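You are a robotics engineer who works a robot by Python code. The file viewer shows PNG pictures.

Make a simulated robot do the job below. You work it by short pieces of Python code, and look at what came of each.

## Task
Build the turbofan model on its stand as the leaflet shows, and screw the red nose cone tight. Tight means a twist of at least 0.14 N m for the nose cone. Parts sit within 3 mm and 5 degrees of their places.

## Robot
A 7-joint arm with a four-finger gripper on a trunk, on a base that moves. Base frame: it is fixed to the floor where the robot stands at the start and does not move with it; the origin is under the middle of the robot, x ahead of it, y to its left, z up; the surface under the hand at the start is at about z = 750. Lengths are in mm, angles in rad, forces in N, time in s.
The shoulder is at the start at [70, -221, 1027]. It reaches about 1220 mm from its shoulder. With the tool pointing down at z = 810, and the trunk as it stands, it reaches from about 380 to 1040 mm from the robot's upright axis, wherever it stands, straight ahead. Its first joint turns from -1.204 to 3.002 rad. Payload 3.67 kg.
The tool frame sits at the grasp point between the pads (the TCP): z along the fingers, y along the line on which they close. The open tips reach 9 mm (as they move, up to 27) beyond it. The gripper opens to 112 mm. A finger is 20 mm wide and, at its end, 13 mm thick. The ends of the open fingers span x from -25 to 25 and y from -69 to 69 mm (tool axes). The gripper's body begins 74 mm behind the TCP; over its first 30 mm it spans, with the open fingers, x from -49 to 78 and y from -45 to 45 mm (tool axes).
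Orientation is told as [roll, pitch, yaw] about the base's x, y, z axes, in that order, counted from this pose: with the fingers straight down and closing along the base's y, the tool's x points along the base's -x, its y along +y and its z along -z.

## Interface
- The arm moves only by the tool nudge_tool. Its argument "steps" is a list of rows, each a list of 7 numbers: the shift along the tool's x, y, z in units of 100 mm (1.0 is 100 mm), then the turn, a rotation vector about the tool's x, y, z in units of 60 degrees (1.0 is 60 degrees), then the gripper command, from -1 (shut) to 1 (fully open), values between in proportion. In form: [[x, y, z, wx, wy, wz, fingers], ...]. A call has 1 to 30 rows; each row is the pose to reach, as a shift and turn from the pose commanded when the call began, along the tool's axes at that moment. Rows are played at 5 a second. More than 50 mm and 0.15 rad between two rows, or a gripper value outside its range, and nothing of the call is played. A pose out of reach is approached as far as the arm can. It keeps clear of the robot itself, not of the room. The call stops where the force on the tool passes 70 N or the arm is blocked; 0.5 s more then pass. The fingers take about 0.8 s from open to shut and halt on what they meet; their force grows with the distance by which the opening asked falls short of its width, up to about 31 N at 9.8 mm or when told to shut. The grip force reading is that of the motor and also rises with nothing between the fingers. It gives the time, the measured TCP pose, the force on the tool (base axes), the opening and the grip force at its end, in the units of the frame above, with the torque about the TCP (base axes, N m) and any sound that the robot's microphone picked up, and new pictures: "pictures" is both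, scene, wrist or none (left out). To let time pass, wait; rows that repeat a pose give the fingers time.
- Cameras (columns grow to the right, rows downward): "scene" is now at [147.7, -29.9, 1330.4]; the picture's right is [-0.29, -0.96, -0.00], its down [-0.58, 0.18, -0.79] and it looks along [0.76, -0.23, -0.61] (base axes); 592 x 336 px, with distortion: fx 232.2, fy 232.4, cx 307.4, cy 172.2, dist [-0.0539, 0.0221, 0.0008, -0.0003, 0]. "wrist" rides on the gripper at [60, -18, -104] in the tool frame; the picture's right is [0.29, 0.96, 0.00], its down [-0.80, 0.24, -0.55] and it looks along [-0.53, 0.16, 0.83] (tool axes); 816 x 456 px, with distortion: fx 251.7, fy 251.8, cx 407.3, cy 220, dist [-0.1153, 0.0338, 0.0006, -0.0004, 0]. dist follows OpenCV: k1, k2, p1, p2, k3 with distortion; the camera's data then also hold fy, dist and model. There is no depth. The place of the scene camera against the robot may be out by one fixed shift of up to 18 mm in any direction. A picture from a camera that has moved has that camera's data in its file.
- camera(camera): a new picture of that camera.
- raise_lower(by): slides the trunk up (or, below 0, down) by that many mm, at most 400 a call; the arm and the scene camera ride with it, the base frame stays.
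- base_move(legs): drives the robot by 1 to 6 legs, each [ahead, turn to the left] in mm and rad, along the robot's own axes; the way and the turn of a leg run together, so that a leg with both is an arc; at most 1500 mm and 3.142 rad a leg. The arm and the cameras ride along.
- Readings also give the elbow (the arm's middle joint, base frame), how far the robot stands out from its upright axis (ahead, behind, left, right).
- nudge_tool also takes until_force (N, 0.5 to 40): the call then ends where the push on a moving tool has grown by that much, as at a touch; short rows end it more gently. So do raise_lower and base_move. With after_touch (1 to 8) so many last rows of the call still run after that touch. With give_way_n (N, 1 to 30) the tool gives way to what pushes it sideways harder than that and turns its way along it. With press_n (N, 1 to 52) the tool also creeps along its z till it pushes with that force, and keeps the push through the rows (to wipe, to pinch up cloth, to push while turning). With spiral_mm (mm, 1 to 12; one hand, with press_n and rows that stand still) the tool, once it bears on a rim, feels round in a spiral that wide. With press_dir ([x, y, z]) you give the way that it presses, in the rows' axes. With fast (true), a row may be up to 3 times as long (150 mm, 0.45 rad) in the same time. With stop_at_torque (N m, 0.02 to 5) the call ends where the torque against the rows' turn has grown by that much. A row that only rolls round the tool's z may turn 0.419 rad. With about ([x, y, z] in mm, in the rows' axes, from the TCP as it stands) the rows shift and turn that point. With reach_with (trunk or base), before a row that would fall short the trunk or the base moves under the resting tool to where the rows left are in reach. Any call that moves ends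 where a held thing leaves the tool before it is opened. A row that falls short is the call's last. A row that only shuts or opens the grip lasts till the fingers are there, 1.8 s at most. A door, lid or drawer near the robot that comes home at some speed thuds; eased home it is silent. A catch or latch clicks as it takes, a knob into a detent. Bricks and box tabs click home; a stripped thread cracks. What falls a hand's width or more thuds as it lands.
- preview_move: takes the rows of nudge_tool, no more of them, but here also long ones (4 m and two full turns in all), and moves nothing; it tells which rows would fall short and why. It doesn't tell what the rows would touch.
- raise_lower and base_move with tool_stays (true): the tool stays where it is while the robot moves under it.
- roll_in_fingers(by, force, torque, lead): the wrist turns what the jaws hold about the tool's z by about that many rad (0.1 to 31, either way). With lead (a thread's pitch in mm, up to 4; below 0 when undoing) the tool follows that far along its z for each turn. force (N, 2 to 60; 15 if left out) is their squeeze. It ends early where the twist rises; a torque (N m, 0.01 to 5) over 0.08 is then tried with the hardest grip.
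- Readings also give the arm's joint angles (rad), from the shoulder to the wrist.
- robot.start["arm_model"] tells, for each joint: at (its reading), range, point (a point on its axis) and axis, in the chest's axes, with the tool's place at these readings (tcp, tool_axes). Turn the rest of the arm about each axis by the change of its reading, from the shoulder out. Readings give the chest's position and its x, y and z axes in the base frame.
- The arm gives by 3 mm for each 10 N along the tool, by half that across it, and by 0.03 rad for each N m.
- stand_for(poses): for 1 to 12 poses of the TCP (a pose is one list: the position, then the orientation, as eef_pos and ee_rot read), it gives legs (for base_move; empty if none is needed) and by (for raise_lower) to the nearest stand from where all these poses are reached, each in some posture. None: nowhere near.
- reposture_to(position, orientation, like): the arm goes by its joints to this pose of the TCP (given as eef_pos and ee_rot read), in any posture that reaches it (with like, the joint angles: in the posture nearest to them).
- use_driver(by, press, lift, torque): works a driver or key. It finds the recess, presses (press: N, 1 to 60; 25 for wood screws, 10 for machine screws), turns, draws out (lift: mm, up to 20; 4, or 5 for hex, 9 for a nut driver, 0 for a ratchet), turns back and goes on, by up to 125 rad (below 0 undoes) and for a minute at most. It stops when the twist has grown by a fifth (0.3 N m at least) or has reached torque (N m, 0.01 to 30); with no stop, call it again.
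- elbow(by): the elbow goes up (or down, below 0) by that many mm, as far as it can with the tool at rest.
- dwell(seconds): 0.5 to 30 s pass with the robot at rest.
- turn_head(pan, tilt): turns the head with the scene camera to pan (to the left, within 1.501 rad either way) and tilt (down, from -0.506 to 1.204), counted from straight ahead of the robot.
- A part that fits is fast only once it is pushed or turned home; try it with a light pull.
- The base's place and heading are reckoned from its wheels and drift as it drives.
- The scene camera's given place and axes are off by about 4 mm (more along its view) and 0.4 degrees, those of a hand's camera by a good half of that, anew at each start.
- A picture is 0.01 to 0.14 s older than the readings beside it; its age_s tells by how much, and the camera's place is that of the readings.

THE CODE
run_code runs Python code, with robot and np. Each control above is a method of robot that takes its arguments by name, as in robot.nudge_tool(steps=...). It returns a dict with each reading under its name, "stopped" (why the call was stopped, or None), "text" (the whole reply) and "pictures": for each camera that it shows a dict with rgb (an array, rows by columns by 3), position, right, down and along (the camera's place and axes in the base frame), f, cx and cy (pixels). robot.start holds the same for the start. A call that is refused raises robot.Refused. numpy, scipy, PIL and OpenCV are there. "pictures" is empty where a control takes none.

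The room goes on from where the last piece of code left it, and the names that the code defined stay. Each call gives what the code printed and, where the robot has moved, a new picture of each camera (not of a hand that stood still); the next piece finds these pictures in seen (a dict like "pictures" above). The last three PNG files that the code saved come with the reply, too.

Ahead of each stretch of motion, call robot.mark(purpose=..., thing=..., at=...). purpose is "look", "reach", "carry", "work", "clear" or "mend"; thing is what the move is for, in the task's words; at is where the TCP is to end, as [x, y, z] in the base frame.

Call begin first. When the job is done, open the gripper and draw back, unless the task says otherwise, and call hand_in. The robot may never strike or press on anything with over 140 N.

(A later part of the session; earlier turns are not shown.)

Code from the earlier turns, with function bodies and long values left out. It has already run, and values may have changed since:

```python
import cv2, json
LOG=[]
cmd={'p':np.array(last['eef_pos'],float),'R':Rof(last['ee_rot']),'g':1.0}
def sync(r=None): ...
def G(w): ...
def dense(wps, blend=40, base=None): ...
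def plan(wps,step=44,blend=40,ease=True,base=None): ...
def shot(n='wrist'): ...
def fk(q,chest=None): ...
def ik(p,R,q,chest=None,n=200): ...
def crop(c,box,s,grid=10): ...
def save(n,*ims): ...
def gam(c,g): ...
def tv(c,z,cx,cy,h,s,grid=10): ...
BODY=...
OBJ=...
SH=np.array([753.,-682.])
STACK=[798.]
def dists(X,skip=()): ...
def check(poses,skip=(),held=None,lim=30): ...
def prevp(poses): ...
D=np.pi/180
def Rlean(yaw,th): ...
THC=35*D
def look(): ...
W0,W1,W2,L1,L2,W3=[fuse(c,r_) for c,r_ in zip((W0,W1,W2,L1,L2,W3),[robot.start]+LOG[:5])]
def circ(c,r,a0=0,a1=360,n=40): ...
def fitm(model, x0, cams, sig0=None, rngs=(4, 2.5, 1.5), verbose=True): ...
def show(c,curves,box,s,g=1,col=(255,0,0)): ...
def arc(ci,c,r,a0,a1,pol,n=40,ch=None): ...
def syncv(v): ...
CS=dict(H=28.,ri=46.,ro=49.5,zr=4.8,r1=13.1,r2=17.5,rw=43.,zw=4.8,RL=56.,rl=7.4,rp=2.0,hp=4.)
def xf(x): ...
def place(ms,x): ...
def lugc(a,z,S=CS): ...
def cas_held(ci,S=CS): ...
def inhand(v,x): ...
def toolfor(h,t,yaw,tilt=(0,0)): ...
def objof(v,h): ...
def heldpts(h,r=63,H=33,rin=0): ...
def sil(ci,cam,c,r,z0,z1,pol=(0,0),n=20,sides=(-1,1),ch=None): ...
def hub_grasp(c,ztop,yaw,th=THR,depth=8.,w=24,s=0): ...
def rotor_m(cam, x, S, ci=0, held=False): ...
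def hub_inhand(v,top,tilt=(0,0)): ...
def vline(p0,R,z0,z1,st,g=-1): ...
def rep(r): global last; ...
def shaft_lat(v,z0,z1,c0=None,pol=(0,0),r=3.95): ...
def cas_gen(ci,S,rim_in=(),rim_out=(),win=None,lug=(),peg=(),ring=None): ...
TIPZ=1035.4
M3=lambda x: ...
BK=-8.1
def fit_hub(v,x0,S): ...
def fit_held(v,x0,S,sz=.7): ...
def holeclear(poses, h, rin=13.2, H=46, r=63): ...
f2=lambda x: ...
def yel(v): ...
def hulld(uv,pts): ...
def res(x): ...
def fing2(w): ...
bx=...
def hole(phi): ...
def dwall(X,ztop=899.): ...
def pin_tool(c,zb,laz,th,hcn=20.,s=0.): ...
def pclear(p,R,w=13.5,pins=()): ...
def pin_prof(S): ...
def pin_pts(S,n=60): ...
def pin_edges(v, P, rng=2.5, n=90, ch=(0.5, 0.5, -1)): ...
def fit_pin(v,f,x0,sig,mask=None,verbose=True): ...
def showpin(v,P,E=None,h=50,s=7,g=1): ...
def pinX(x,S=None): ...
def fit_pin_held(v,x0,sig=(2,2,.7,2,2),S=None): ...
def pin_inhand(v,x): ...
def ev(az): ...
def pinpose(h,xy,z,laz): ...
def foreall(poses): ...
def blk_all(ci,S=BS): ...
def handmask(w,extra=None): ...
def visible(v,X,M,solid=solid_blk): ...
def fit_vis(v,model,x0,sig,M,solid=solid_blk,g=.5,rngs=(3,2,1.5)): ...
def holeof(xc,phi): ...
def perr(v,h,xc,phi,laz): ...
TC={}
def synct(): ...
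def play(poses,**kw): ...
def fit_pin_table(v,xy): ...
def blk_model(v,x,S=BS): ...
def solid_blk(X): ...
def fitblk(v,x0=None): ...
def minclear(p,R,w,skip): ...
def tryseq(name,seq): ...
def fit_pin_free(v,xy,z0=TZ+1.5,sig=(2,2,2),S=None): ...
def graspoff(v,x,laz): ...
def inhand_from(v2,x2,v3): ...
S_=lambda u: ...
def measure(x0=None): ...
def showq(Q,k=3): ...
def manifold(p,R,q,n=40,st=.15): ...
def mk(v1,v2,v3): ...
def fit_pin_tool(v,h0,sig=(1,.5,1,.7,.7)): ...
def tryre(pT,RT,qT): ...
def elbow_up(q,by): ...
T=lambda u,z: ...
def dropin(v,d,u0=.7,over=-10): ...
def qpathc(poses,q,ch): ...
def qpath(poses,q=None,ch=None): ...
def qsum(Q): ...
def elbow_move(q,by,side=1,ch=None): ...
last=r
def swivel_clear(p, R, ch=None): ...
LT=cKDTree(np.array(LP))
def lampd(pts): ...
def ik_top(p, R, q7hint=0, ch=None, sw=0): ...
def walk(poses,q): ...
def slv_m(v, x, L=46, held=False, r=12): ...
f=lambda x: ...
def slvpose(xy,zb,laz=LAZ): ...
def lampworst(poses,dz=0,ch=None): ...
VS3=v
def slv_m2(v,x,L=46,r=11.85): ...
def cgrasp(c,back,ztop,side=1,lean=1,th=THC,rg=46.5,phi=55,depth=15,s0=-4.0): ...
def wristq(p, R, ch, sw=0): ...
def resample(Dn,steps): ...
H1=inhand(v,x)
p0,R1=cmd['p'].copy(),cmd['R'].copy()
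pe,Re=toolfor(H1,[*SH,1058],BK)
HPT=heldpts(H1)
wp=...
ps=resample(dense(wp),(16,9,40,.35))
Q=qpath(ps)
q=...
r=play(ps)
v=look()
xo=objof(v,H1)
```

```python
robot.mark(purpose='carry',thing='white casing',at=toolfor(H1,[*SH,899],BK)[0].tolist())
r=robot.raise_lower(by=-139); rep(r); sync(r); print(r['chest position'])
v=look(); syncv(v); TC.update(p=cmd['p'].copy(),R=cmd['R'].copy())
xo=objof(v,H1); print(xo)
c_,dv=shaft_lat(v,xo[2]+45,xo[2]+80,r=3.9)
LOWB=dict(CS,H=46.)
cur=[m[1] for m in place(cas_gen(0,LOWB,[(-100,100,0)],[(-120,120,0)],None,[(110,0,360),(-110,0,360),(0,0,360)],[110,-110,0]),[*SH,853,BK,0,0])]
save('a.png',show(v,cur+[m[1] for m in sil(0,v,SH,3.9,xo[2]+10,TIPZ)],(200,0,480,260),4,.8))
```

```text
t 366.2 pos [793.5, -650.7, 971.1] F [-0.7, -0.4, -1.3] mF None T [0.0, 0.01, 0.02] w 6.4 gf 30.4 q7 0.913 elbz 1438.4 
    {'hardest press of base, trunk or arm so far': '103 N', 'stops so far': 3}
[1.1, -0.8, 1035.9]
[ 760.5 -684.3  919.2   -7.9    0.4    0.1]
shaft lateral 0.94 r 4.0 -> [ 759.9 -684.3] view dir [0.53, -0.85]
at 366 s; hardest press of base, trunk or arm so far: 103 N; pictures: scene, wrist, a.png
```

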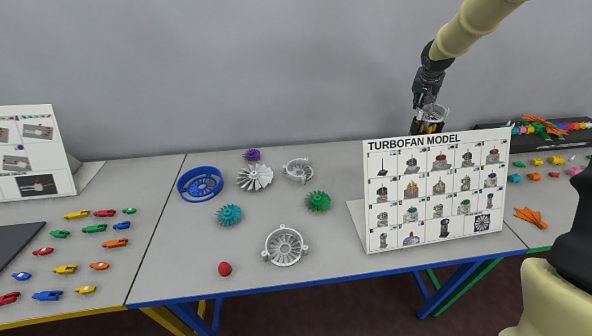

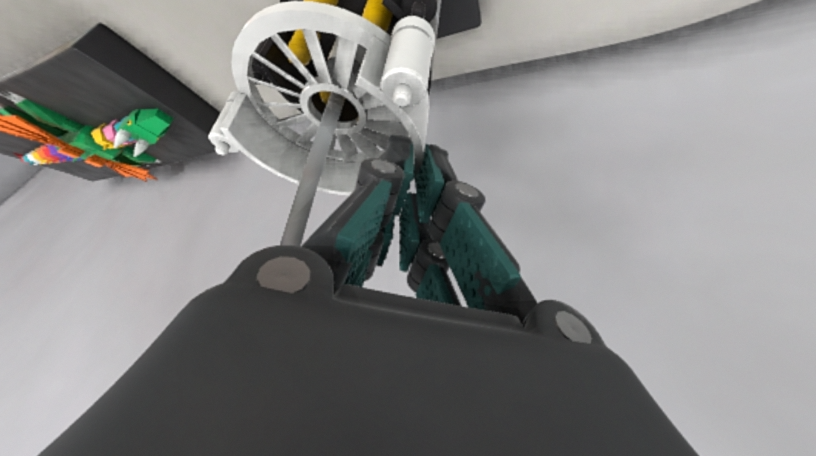

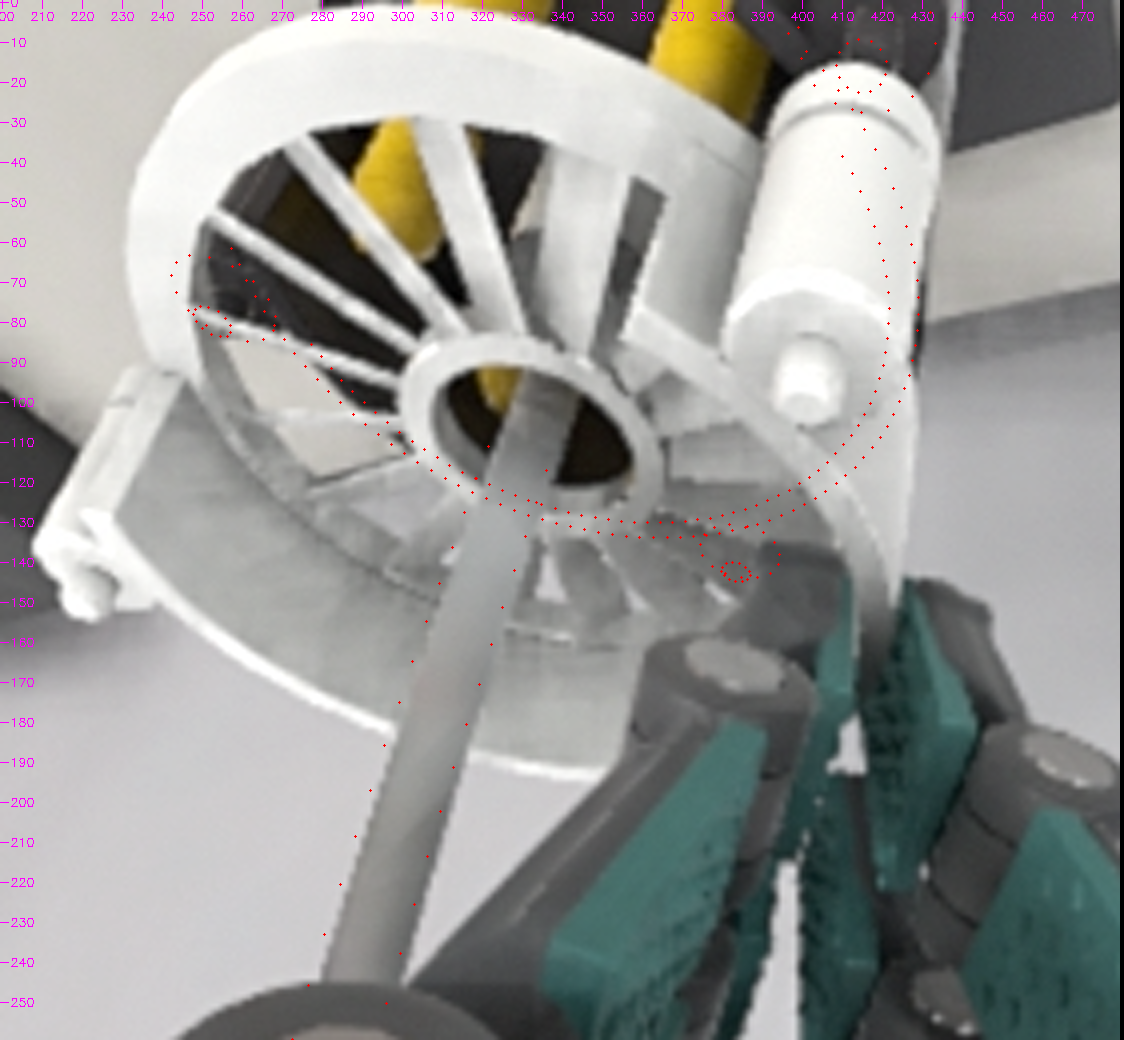

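```python
def low_b(v,x):
    H=46.
    o=[arc(0,(0,0,H),CS['ro'],-92,-80,1,8),arc(0,(0,0,H),CS['ro'],-74,-66,1,6),arc(0,(0,0,H),CS['ro'],-60,-56,1,3),arc(0,lugc(110,H),8.0,70,110,1,8),arc(0,lugc(-110,H),7.9,-60,-35,1,6),arc(0,(0,0,H),CS['ro'],56,70,1,6)]
    R,t=xf([*x[:4],0,0]); cam=dict(position=R.T@(v['position']-t))
    o+=sil(0,cam,lugc(110,H)[:2],2.9,H+1,H+4.5,(0,0),n=5)
    zs=v['position'][2]
    return place(o,[*x[:4],0,0])+sil(0,v,x[:2],3.95,zs-54,zs-24,(1,1))
vg=gam(v,.5)
xl=fitm(lambda x:low_b(v,x),[*c_,853,BK],[vg],[2,2,.6,.5],rngs=(3,2,1.5))
xh=fitm(lambda x:place(cas_held(0),x),xo,[v],[2,2,1,2,2,2],rngs=(3,2,1.5))
save('a.png',show(v,[m[1] for m in low_b(v,xl)],(230,0,450,130),6,.5))
```

```text
fit [759.23, -683.28, 853.08, -7.24] sd [0.13, 0.2, 0.21, 0.14] med res 0.21 n [6, 2, 3, 3, 6, 5, 5, 5, 20, 20]
fit [760.51, -684.97, 919.34, -8.06, -0.22, 0.27] sd [0.05, 0.13, 0.11, 0.11, 0.08, 0.08] med res 0.27 n [34, 16, 17, 38, 24, 30, 27, 21, 13, 9]
at 366 s; hardest press of base, trunk or arm so far: 103 N; pictures: a.png
```

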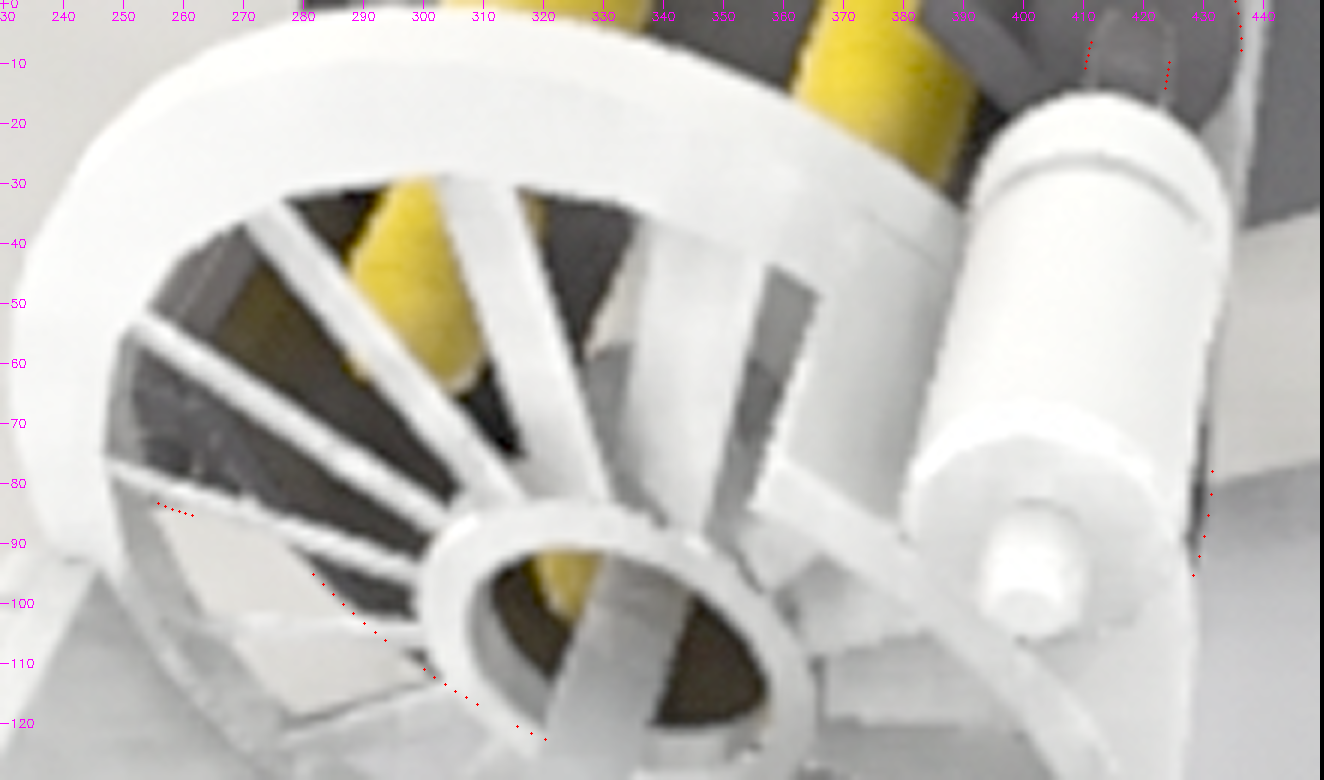

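```python
H1=inhand(v,(xh+xo)/2)
def lower_cas(v,h,tgt,yaw,zs,over=4,f=3.5,zfast=8):
    syncv(v); zb=objof(v,h)[2]; p1,R1=toolfor(h,[*tgt,zs+zfast],yaw)
    ps=plan([(p1+[0,0,3],R1,-1,2),(p1,R1,-1)],step=4.5,ease=False)+vline(p1,R1,zs+zfast,zs-over,2)
    r=play(ps,until_force=f); v=look(); xo=objof(v,h); print('held',xo.round(2)); return v
robot.mark(purpose='carry',thing='white casing',at=toolfor(H1,[*SH,899],BK)[0].tolist())
v=lower_cas(v,H1,(759.4,-683.7),-7.8,899)
xh=fitm(lambda x:place(cas_held(0),x),objof(v,H1),[v],[2,2,1,2,2,2],rngs=(3,2,1.5))
save('a.png',crop(gam(v,.7),(200,0,480,200),4))
```

```text
t 368.9 pos [791.4, -653.5, 948.0] F [0.0, -1.3, -0.1] mF None T [0.0, -0.03, -0.03] w 6.4 gf 30.9 q7 0.932 elbz 1430.7 STOP stopped in row 9: the force on the tool changed by as much as was asked; the commanded pose now lies on the ro
    {'hardest press of base, trunk or arm so far': '103 N', 'stops so far': 3}
held [ 759.1 -686.3  896.6   -8.    -0.2   -0.1]
fit [758.96, -686.57, 897.21, -7.89, -0.81, 0.19] sd [0.04, 0.12, 0.1, 0.1, 0.07, 0.08] med res 0.25 n [34, 16, 18, 40, 23, 30, 25, 22, 16, 10]
at 369 s; hardest press of base, trunk or arm so far: 103 N; pictures: scene, wrist, a.png
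```

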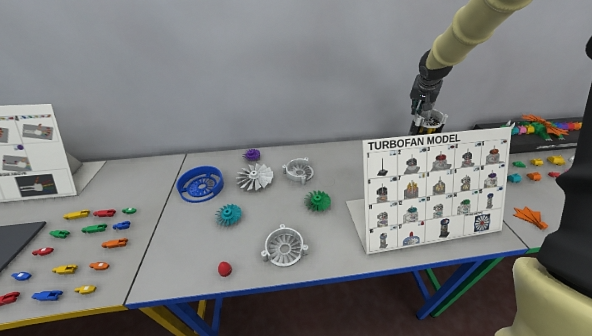

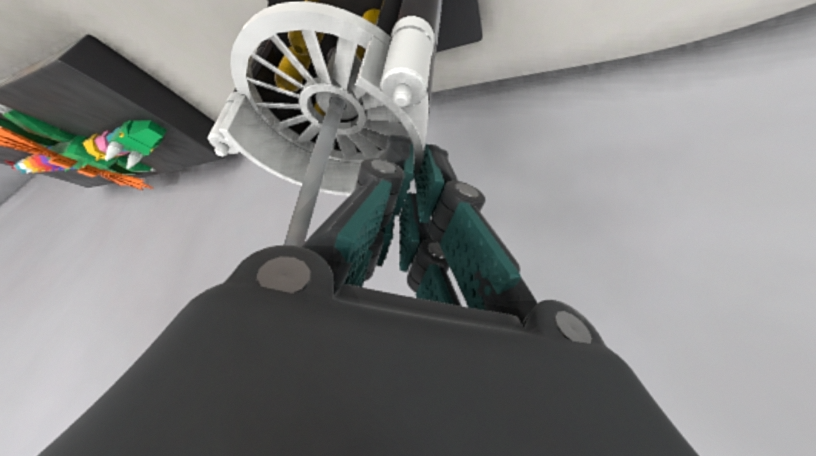

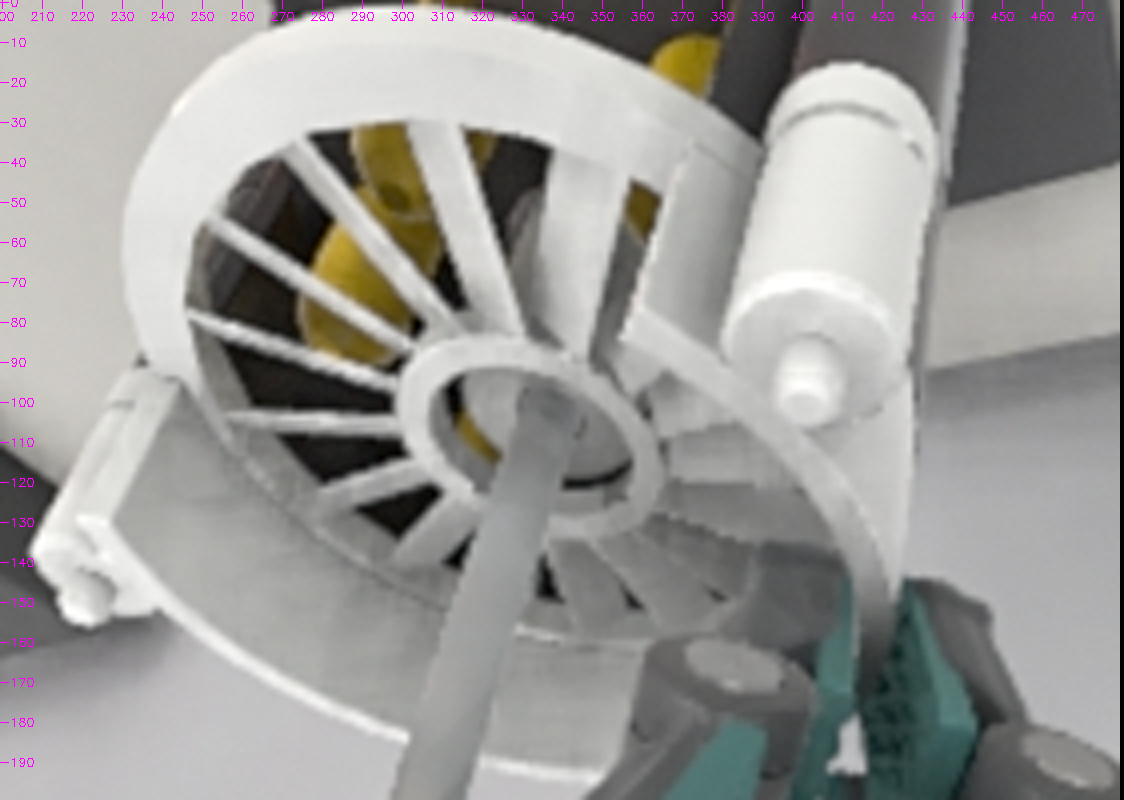

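```python
def hubcheck(v,xh,a=(-150,-20),pol=-1,r=11.85,g=1):
    c_,dv=shaft_lat(v,xh[2]+45,xh[2]+80,c0=xh[:2],r=3.9)
    x=fitm(lambda x:[arc(0,(c_[0],c_[1],x[0]),r,*a,pol,30)],[xh[2]],[gam(v,g)],[3],rngs=(4,3,2,1.5))
    print('hub top below casing floor',round(xh[2]-x[0],2),'lateral',round((xh[:2]-c_)@[-dv[1],dv[0]],2))
    save('a.png',show(v,[circ((*c_,x[0]),r,0,360,60),circ((*c_,x[0]),4.35,0,360,30)]+[circ((0,0,0),13.2,0,360,60)@xf(xh)[0].T+xh[:3]],(295,75,375,140),12,g))
hubcheck(v,xh)
```

```text
shaft lateral 1.1 r 4.01 -> [ 759.9 -686. ] view dir [0.54, -0.84]
fit [896.49] sd [0.09] med res 0.01 n [21]
hub top below casing floor 0.72 lateral -1.1
at 369 s; hardest press of base, trunk or arm so far: 103 N; pictures: a.png
```

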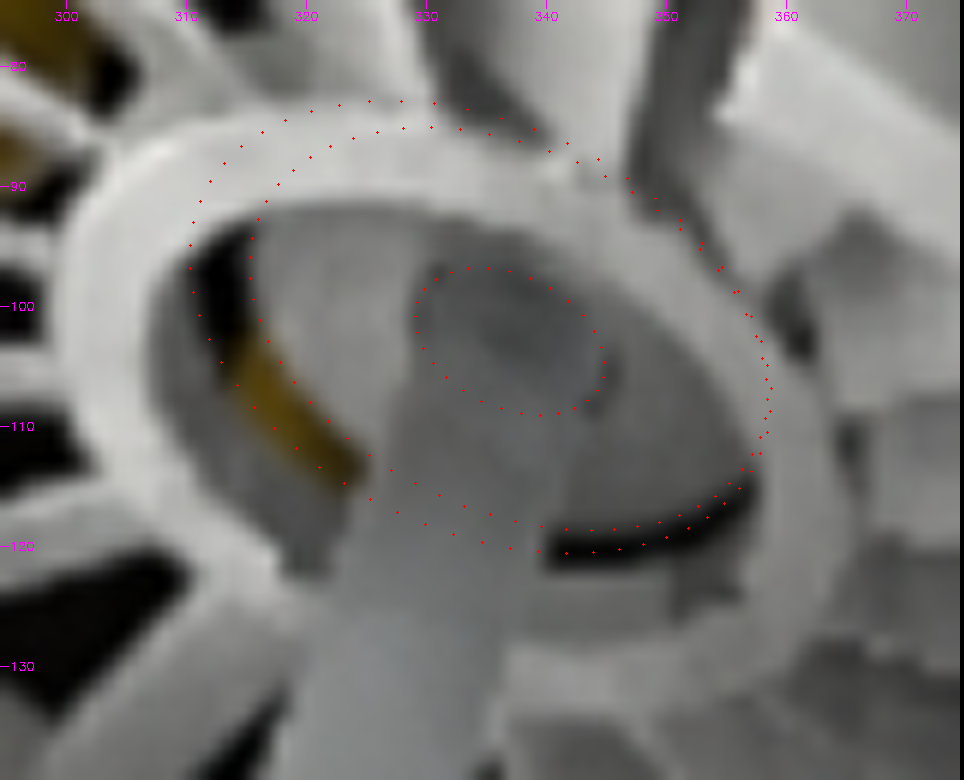

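```python
STACK[0]=934
PUR=np.array([926.7,-36.3]); qn=np.array(last['joint angles'])
for la in range(90,271,15):
    pg,Rg=hub_grasp(PUR,778,(la-180)*D)
    mid=[(v['tp']+[0,0,40],v['tR'])]+[(v['tp']+(pg+[0,0,100]-v['tp'])*u,Rlean((137+(la-137)*u-180)*D,(35+7*u)*D)) for u in(.25,.5,.75,1)]
    Q=walk(mid+[(pg,Rg)],qn)
    X=np.vstack([BODY,bx,fing2(34)])@Rg.T+pg; dd=dists(X,('purple',))
    print(la,Q[-1,:7].round(2).tolist(),'err',Q[:,7].max().round(),{k:round(w) for k,w in dd.items() if w<45})
```

```text
90 [1.99, -0.4, 0.03, 0.96, -0.56, -1.33, 2.16] err 0.0 {'table': 22, 'wall': 13, 'fan': 34, 'blue': 31}
105 [2.08, -0.4, 0.08, 1.13, -0.68, -1.12, 2.07] err 0.0 {'table': 22, 'wall': 15, 'fan': 32, 'blue': 25}
120 [2.15, -0.4, 0.1, 1.28, -0.8, -0.9, 1.98] err 0.0 {'table': 22, 'wall': 11, 'fan': 29, 'blue': 26}
135 [2.22, -0.4, 0.09, 1.42, -0.92, -0.66, 1.91] err 0.0 {'table': 22, 'wall': 10, 'fan': 29, 'blue': 30}
150 [2.26, -0.4, 0.07, 1.52, -1.07, -0.43, 1.86] err 0.0 {'table': 22, 'wall': 12, 'fan': 31, 'blue': 30}
165 [2.29, -0.4, 0.02, 1.6, -1.34, -0.19, 1.94] err 0.0 {'table': 22, 'wall': 16, 'fan': 31, 'blue': 40}
180 [2.3, -0.4, -0.04, 1.64, -0.42, 0.09, 0.82] err 0.0 {'table': 22, 'wall': 16, 'fan': 31}
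195 [2.29, -0.26, 0.03, 1.66, -0.82, 0.19, 0.87] err 0.0 {'table': 22, 'wall': 12, 'fan': 31}
210 [2.24, 0.05, 0.27, 1.63, -1.05, 0.09, 0.6] err 0.0 {'table': 22, 'wall': 10, 'fan': 31, 'whiteM': 43}
225 [2.04, 0.41, 0.7, 1.57, -1.1, -0.23, 0.06] err 0.0 {'table': 22, 'wall': 12, 'fan': 29}
240 [1.86, 0.54, 0.98, 1.49, -0.92, -0.48, -0.49] err 0.0 {'table': 22, 'wall': 16, 'fan': 29}
255 [1.76, 0.55, 1.12, 1.37, -0.75, -0.7, -0.9] err 0.0 {'table': 22, 'wall': 12, 'fan': 33}
270 [1.71, 0.51, 1.18, 1.23, -0.64, -0.94, -1.22] err 0.0 {'table': 22, 'wall': -16, 'fan': 34}
at 369 s; hardest press of base, trunk or arm so far: 103 N; pictures: none, as the robot has not moved
```

```python
v=look(); syncv(v); TC.update(p=cmd['p'].copy(),R=cmd['R'].copy())
p0,R1=cmd['p'].copy(),cmd['R'].copy(); e=ev(137)
LP=120; pg,Rg=hub_grasp(PUR,778,(LP-180)*D)
base=dict(p=p0,R=R1,g=G(18))
wps=[(p0+[0,0,34],R1,G(18),12),(p0+[0,0,42]+ev(115)*60,R1,G(20),30),(np.array([800,-350,975.]),Rlean((128-180)*D,39*D),G(30),100),(pg+[0,0,75]+ev(200)*22,Rg,G(38),45),(pg+[0,0,30],Rg,G(38))]
ps=[(p0,R1,G(18))]+resample(dense(wps,40,base),(12,10,44,.25))
check(ps,skip=('stack',),lim=45); qsum(qpath(ps)); print(min(lampworst(ps)),[p.round().tolist() for p,R,g in ps[:7]]); prevp(ps)
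robot.mark(purpose='clear',thing='white casing',at=ps[4][0].tolist())
r=play(ps[:5]); v=look(); VC1=v
xs_=fitm(M3,[*SH,899,BK,0,0],[v],[3,3,2,2,2,2],rngs=(5,3,2,1.5))
save('a.png',show(v,[m[1] for m in M3(xs_)],(200,0,480,220),4,1.3))
```

```text
clear: {'wall': (8, 20.0), 'shaft': (5, 0.3), 'purple': (22, 20.0), 'fan': (43, 20.0)} wrist-shoulder 648 843 rows 21
end q [2.2, -0.4, 0.1, 1.29, -0.77, -0.91, 1.94] err 0.2 fore 148.0 lamp 150.0 @ 6 elbz max 1475.0 dq 0.13
149 [[791.0, -653.0, 949.0], [791.0, -653.0, 963.0], [790.0, -651.0, 979.0], [781.0, -631.0, 986.0], [771.0, -604.0, 989.0], [770.0, -567.0, 989.0], [776.0, -524.0, 986.0]]
every row is in reach
t 371.1 pos [771.6, -602.0, 989.2] F [0.8, -0.6, -0.3] mF None T [0.0, 0.0, 0.02] w 20.1 gf 0.0 q7 0.946 elbz 1467.9 
    {'hardest press of base, trunk or arm so far': '103 N', 'stops so far': 3}
fit [758.09, -684.47, 898.95, -6.92, 0.34, 0.31] sd [0.09, 0.22, 0.17, 0.12, 0.1, 0.11] med res 0.27 n [43, 25, 7, 25, 19, 13, 9, 13, 11]
at 371 s; hardest press of base, trunk or arm so far: 103 N; pictures: scene, wrist, a.png
```

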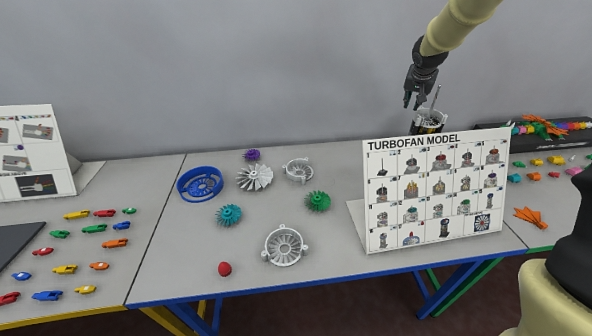

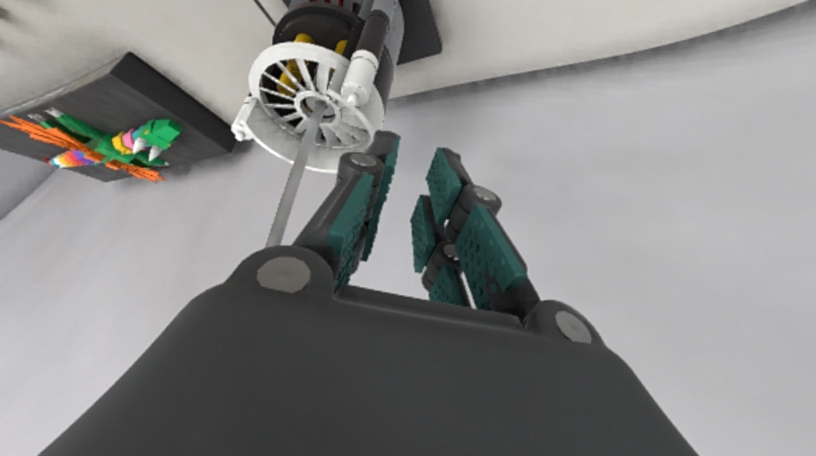

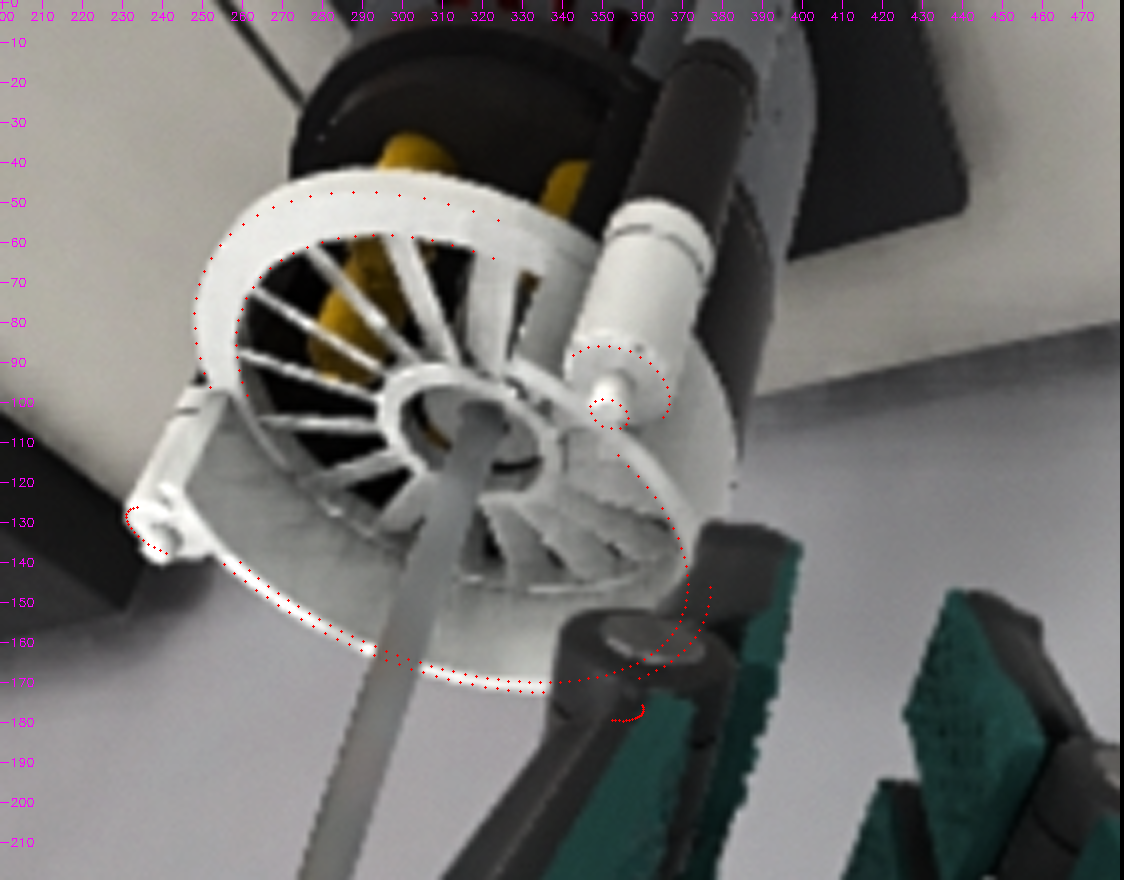

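```python
def wl(v,name):
    im=tv(v,749.5,900,-100,150,2.4,20)
    for y in range(-240,50,10):
        xw=890.5+(y+685)*.1476; cv2.circle(im,(int((-100+150-y)*2.4),int((900+150-xw)*2.4)),1,(255,0,0),-1)
    return im
sc=shot('scene')
save('a.png',wl(W2,'W2'),wl(sc,'sc'))
save('b.png',wl(VS3,''),wl(W1,''))
```

```text
at 371 s; hardest press of base, trunk or arm so far: 103 N; pictures: a.png, b.png
```

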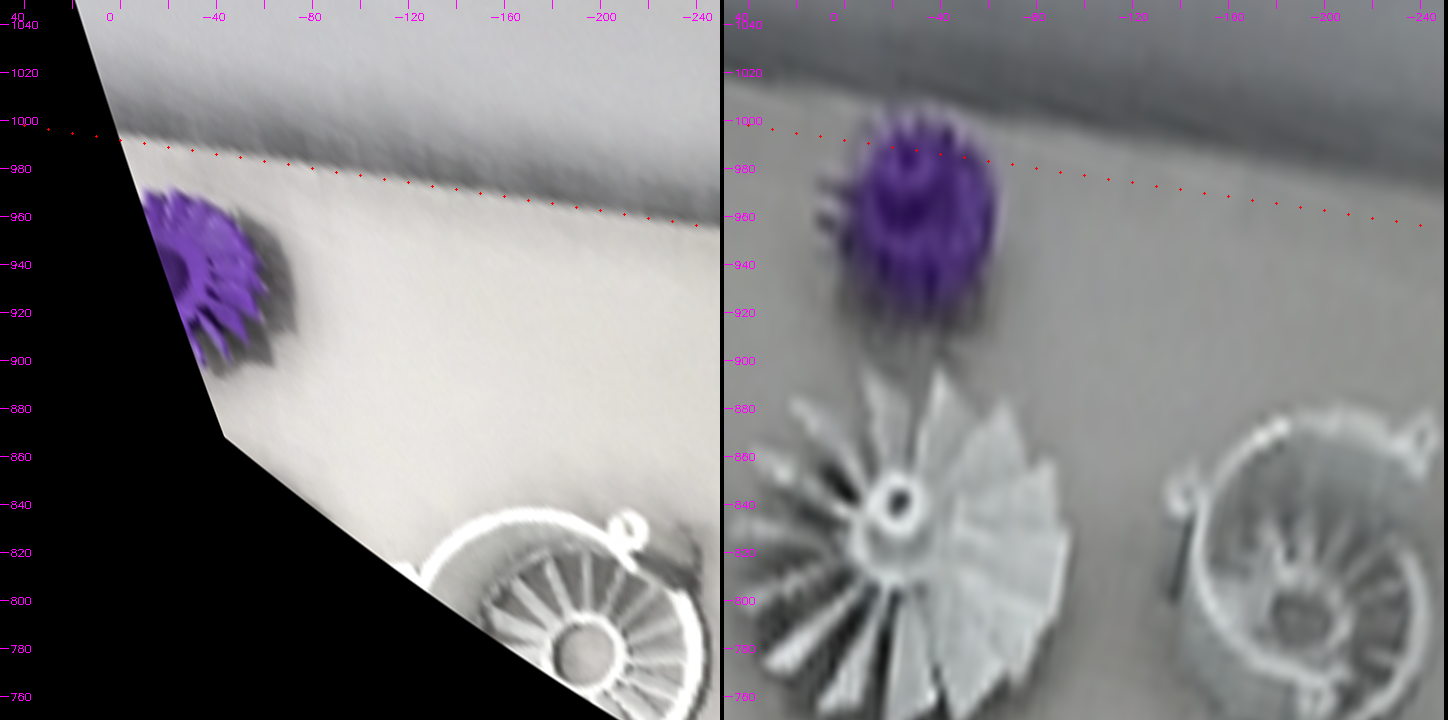

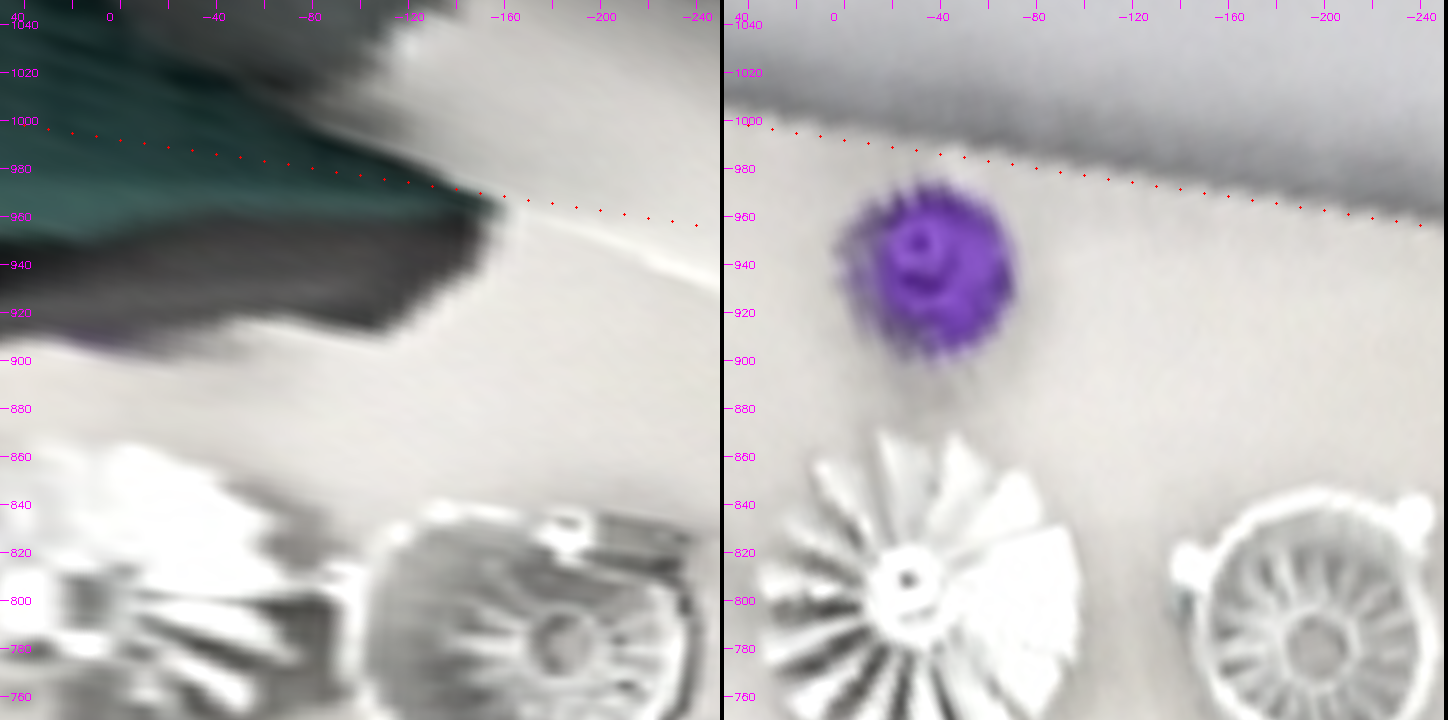

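```python
robot.mark(purpose='reach',thing='purple rotor',at=pg.tolist())
r=play(ps[5:]); print(r['joint angles']); v=look()
PS=dict(hh=11.4,rd=20.,ch=(0,0,1))
save('a.png',show(v,[m[1] for m in rotor_m(v,np.r_[PUR,778,0,0],PS)],(330,20,520,180),6,.7))
```

```text
t 375.6 pos [926.0, -34.8, 838.0] F [0.6, 0.9, -0.6] mF None T [-0.02, -0.03, -0.02] w 38.1 gf 0.2 q7 2.065 elbz 1285.2 
    {'hardest press of base, trunk or arm so far': '103 N', 'stops so far': 3}
[2.161, -0.239, 0.328, 1.288, -1.061, -1.054, 2.065]
at 376 s; hardest press of base, trunk or arm so far: 103 N; pictures: scene, wrist, a.png
```

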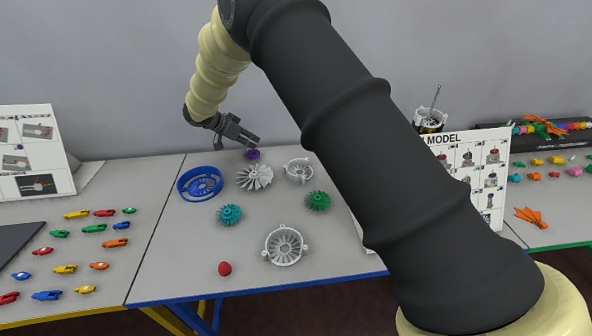

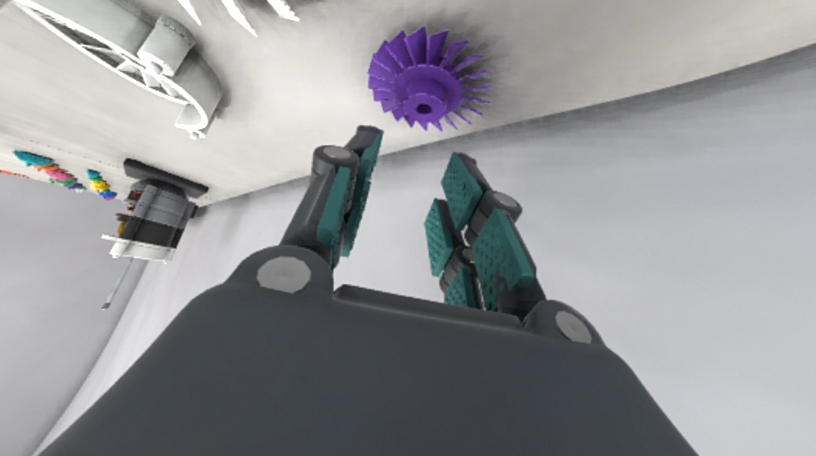

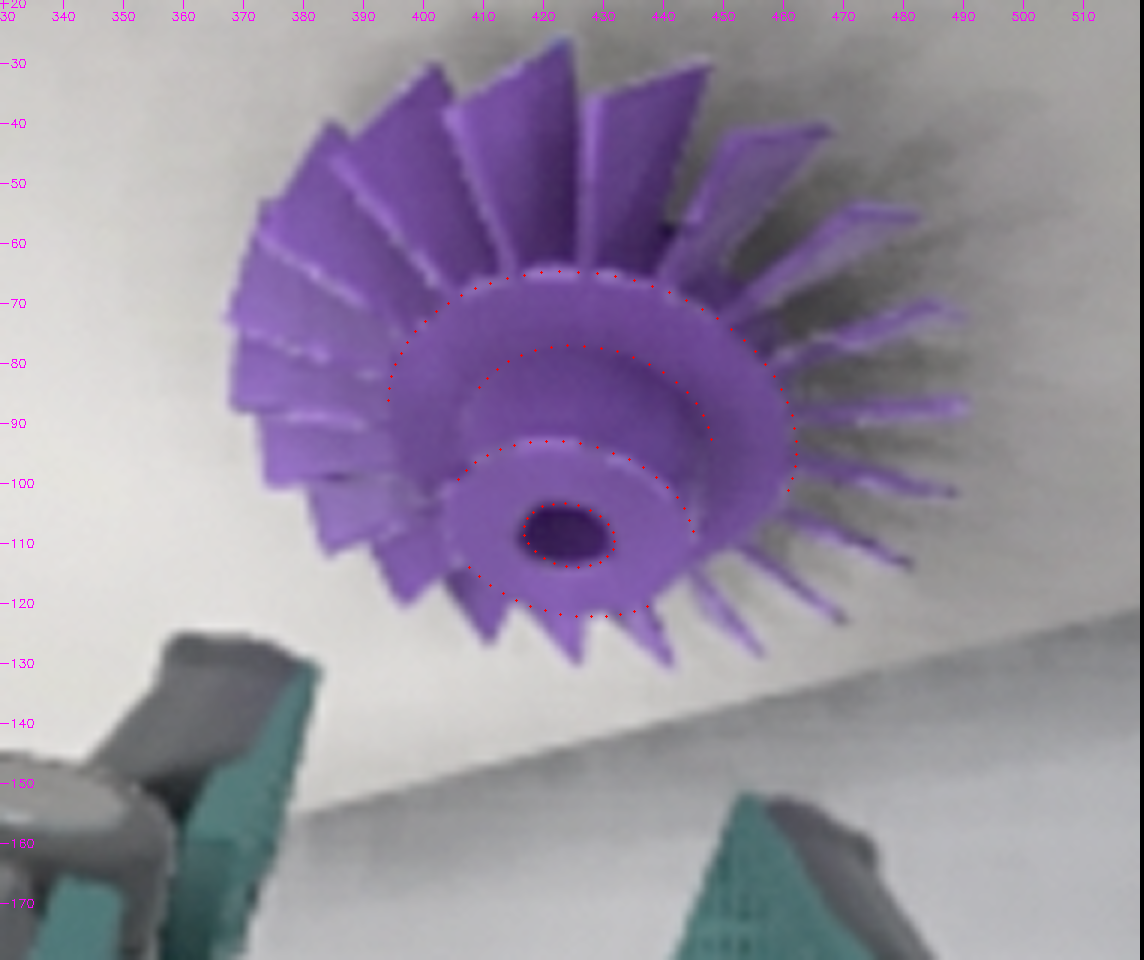

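```python
PS=dict(hh=11.4,rd=20.,ch=None)
xt,ms=fit_hub(gam(v,.7),[*PUR,779],PS); VP0=v
pg,Rg=hub_grasp(xt[:2],xt[2],(LP-180)*D)
syncv(v); print(pg-v['tp'])
robot.mark(purpose='reach',thing='purple rotor',at=pg.tolist())
r=play(plan([(pg+[0,0,15],Rg,G(36),5),(pg,Rg,G(34))],step=12)); v=look(); VP1=v
xt1,ms=fit_held(gam(v,.7),xt,PS)
print(hub_inhand(v,xt1)[1])
save('a.png',show(v,[m[1] for m in ms],(330,60,520,220),6,.7))
```

```text
fit [925.35, -35.3, 779.38, 11.35, 20.03] sd [0.37, 0.46, 0.5, 0.16, 0.11] med res 0.27 n [19, 15, 24, 32, 11]
[ -0.6  -1.5 -29.7]
t 376.8 pos [927.6, -36.9, 808.3] F [1.1, 0.3, -0.1] mF None T [0.03, 0.02, 0.0] w 34.0 gf 0.1 q7 2.119 elbz 1268.9 
    {'hardest press of base, trunk or arm so far': '103 N', 'stops so far': 3}
fit [925.77, -35.25, 779.26] sd [0.2, 0.26, 0.24] med res 0.26 n [14, 10, 24, 31]
[21.1  0.2 20.4]
at 377 s; hardest press of base, trunk or arm so far: 103 N; pictures: scene, wrist, a.png
```

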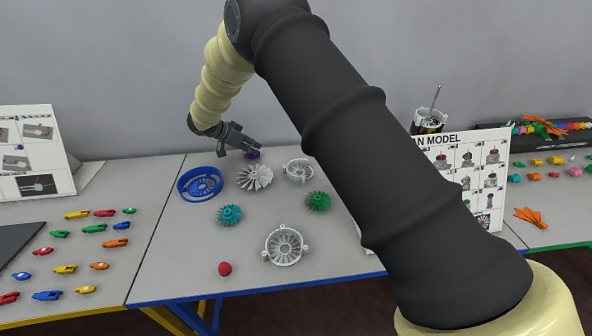

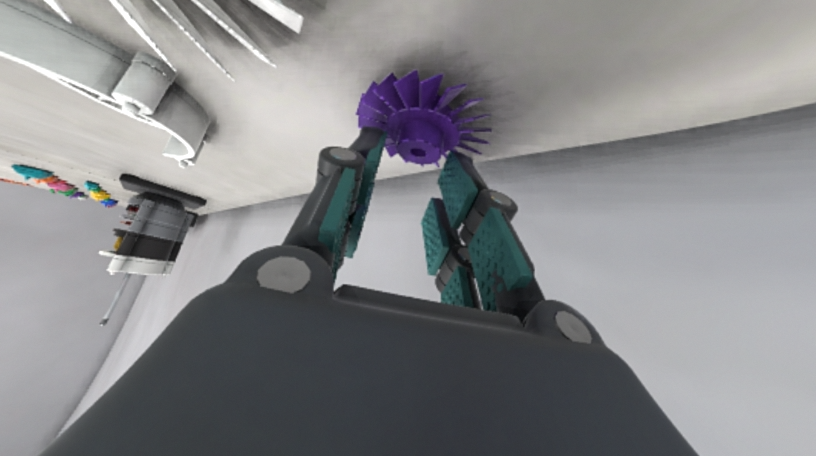

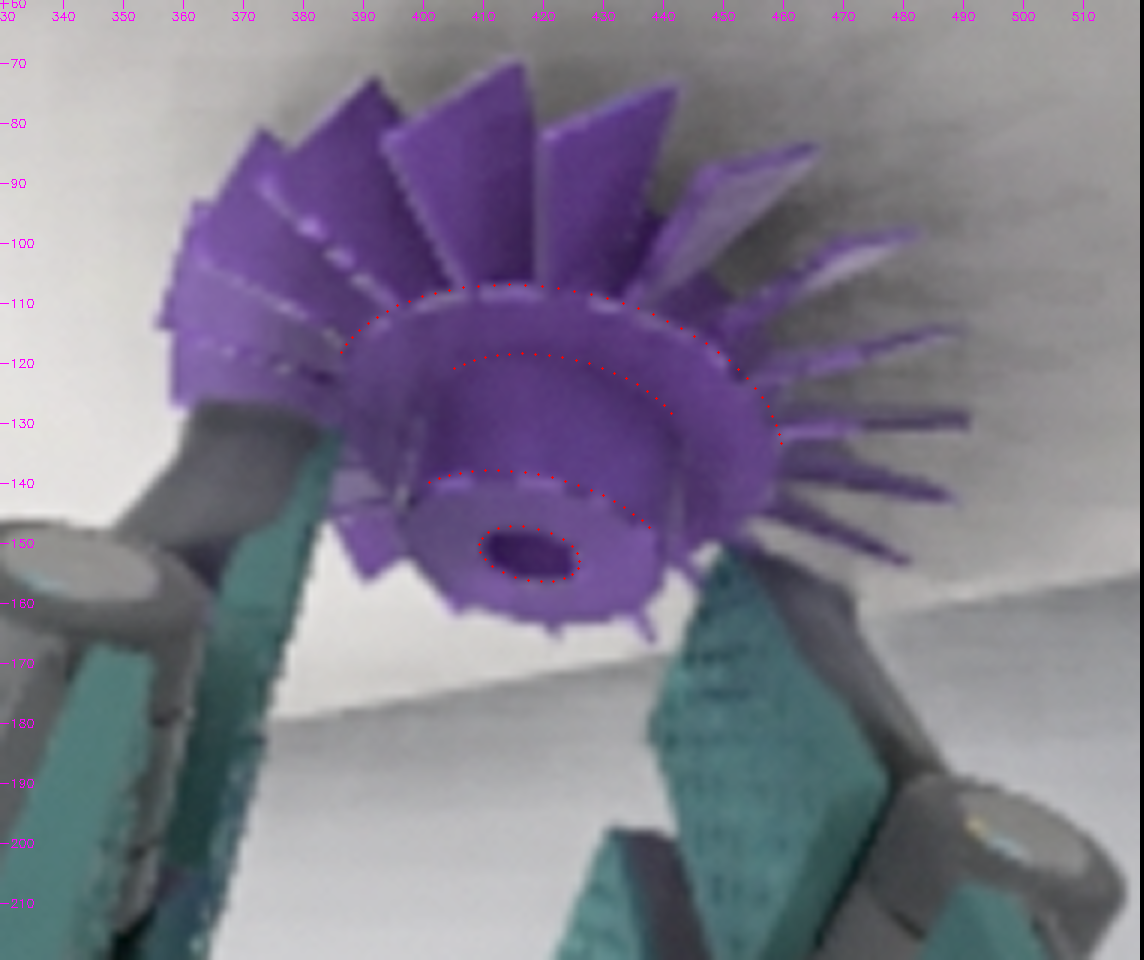

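```python
robot.mark(purpose='reach',thing='purple rotor',at=pg.tolist())
p1=cmd['p']+ev(LP)*1.0+[0,0,-1.2]; R1=cmd['R'].copy()
r=play([(p1,R1,G(30)),(p1,R1,-1)]); v=look(); VP2=v
xt2,ms=fit_held(gam(v,.7),xt1,PS,sz=.4)
HR=hub_inhand(v,xt2); print(HR[1])
save('a.png',show(v,[m[1] for m in ms],(330,60,520,220),6,.7))
```

```text
t 377.5 pos [925.1, -37.3, 807.3] F [0.8, -0.2, 1.8] mF None T [-0.03, -0.04, -0.03] w 24.2 gf 31.0 q7 2.121 elbz 1266.5 
    {'hardest press of base, trunk or arm so far': '103 N', 'stops so far': 3}
fit [923.22, -35.15, 779.66] sd [0.19, 0.24, 0.22] med res 0.26 n [16, 11, 24, 35]
[20.7 -0.4 19.5]
at 378 s; hardest press of base, trunk or arm so far: 103 N; pictures: scene, wrist, a.png
```

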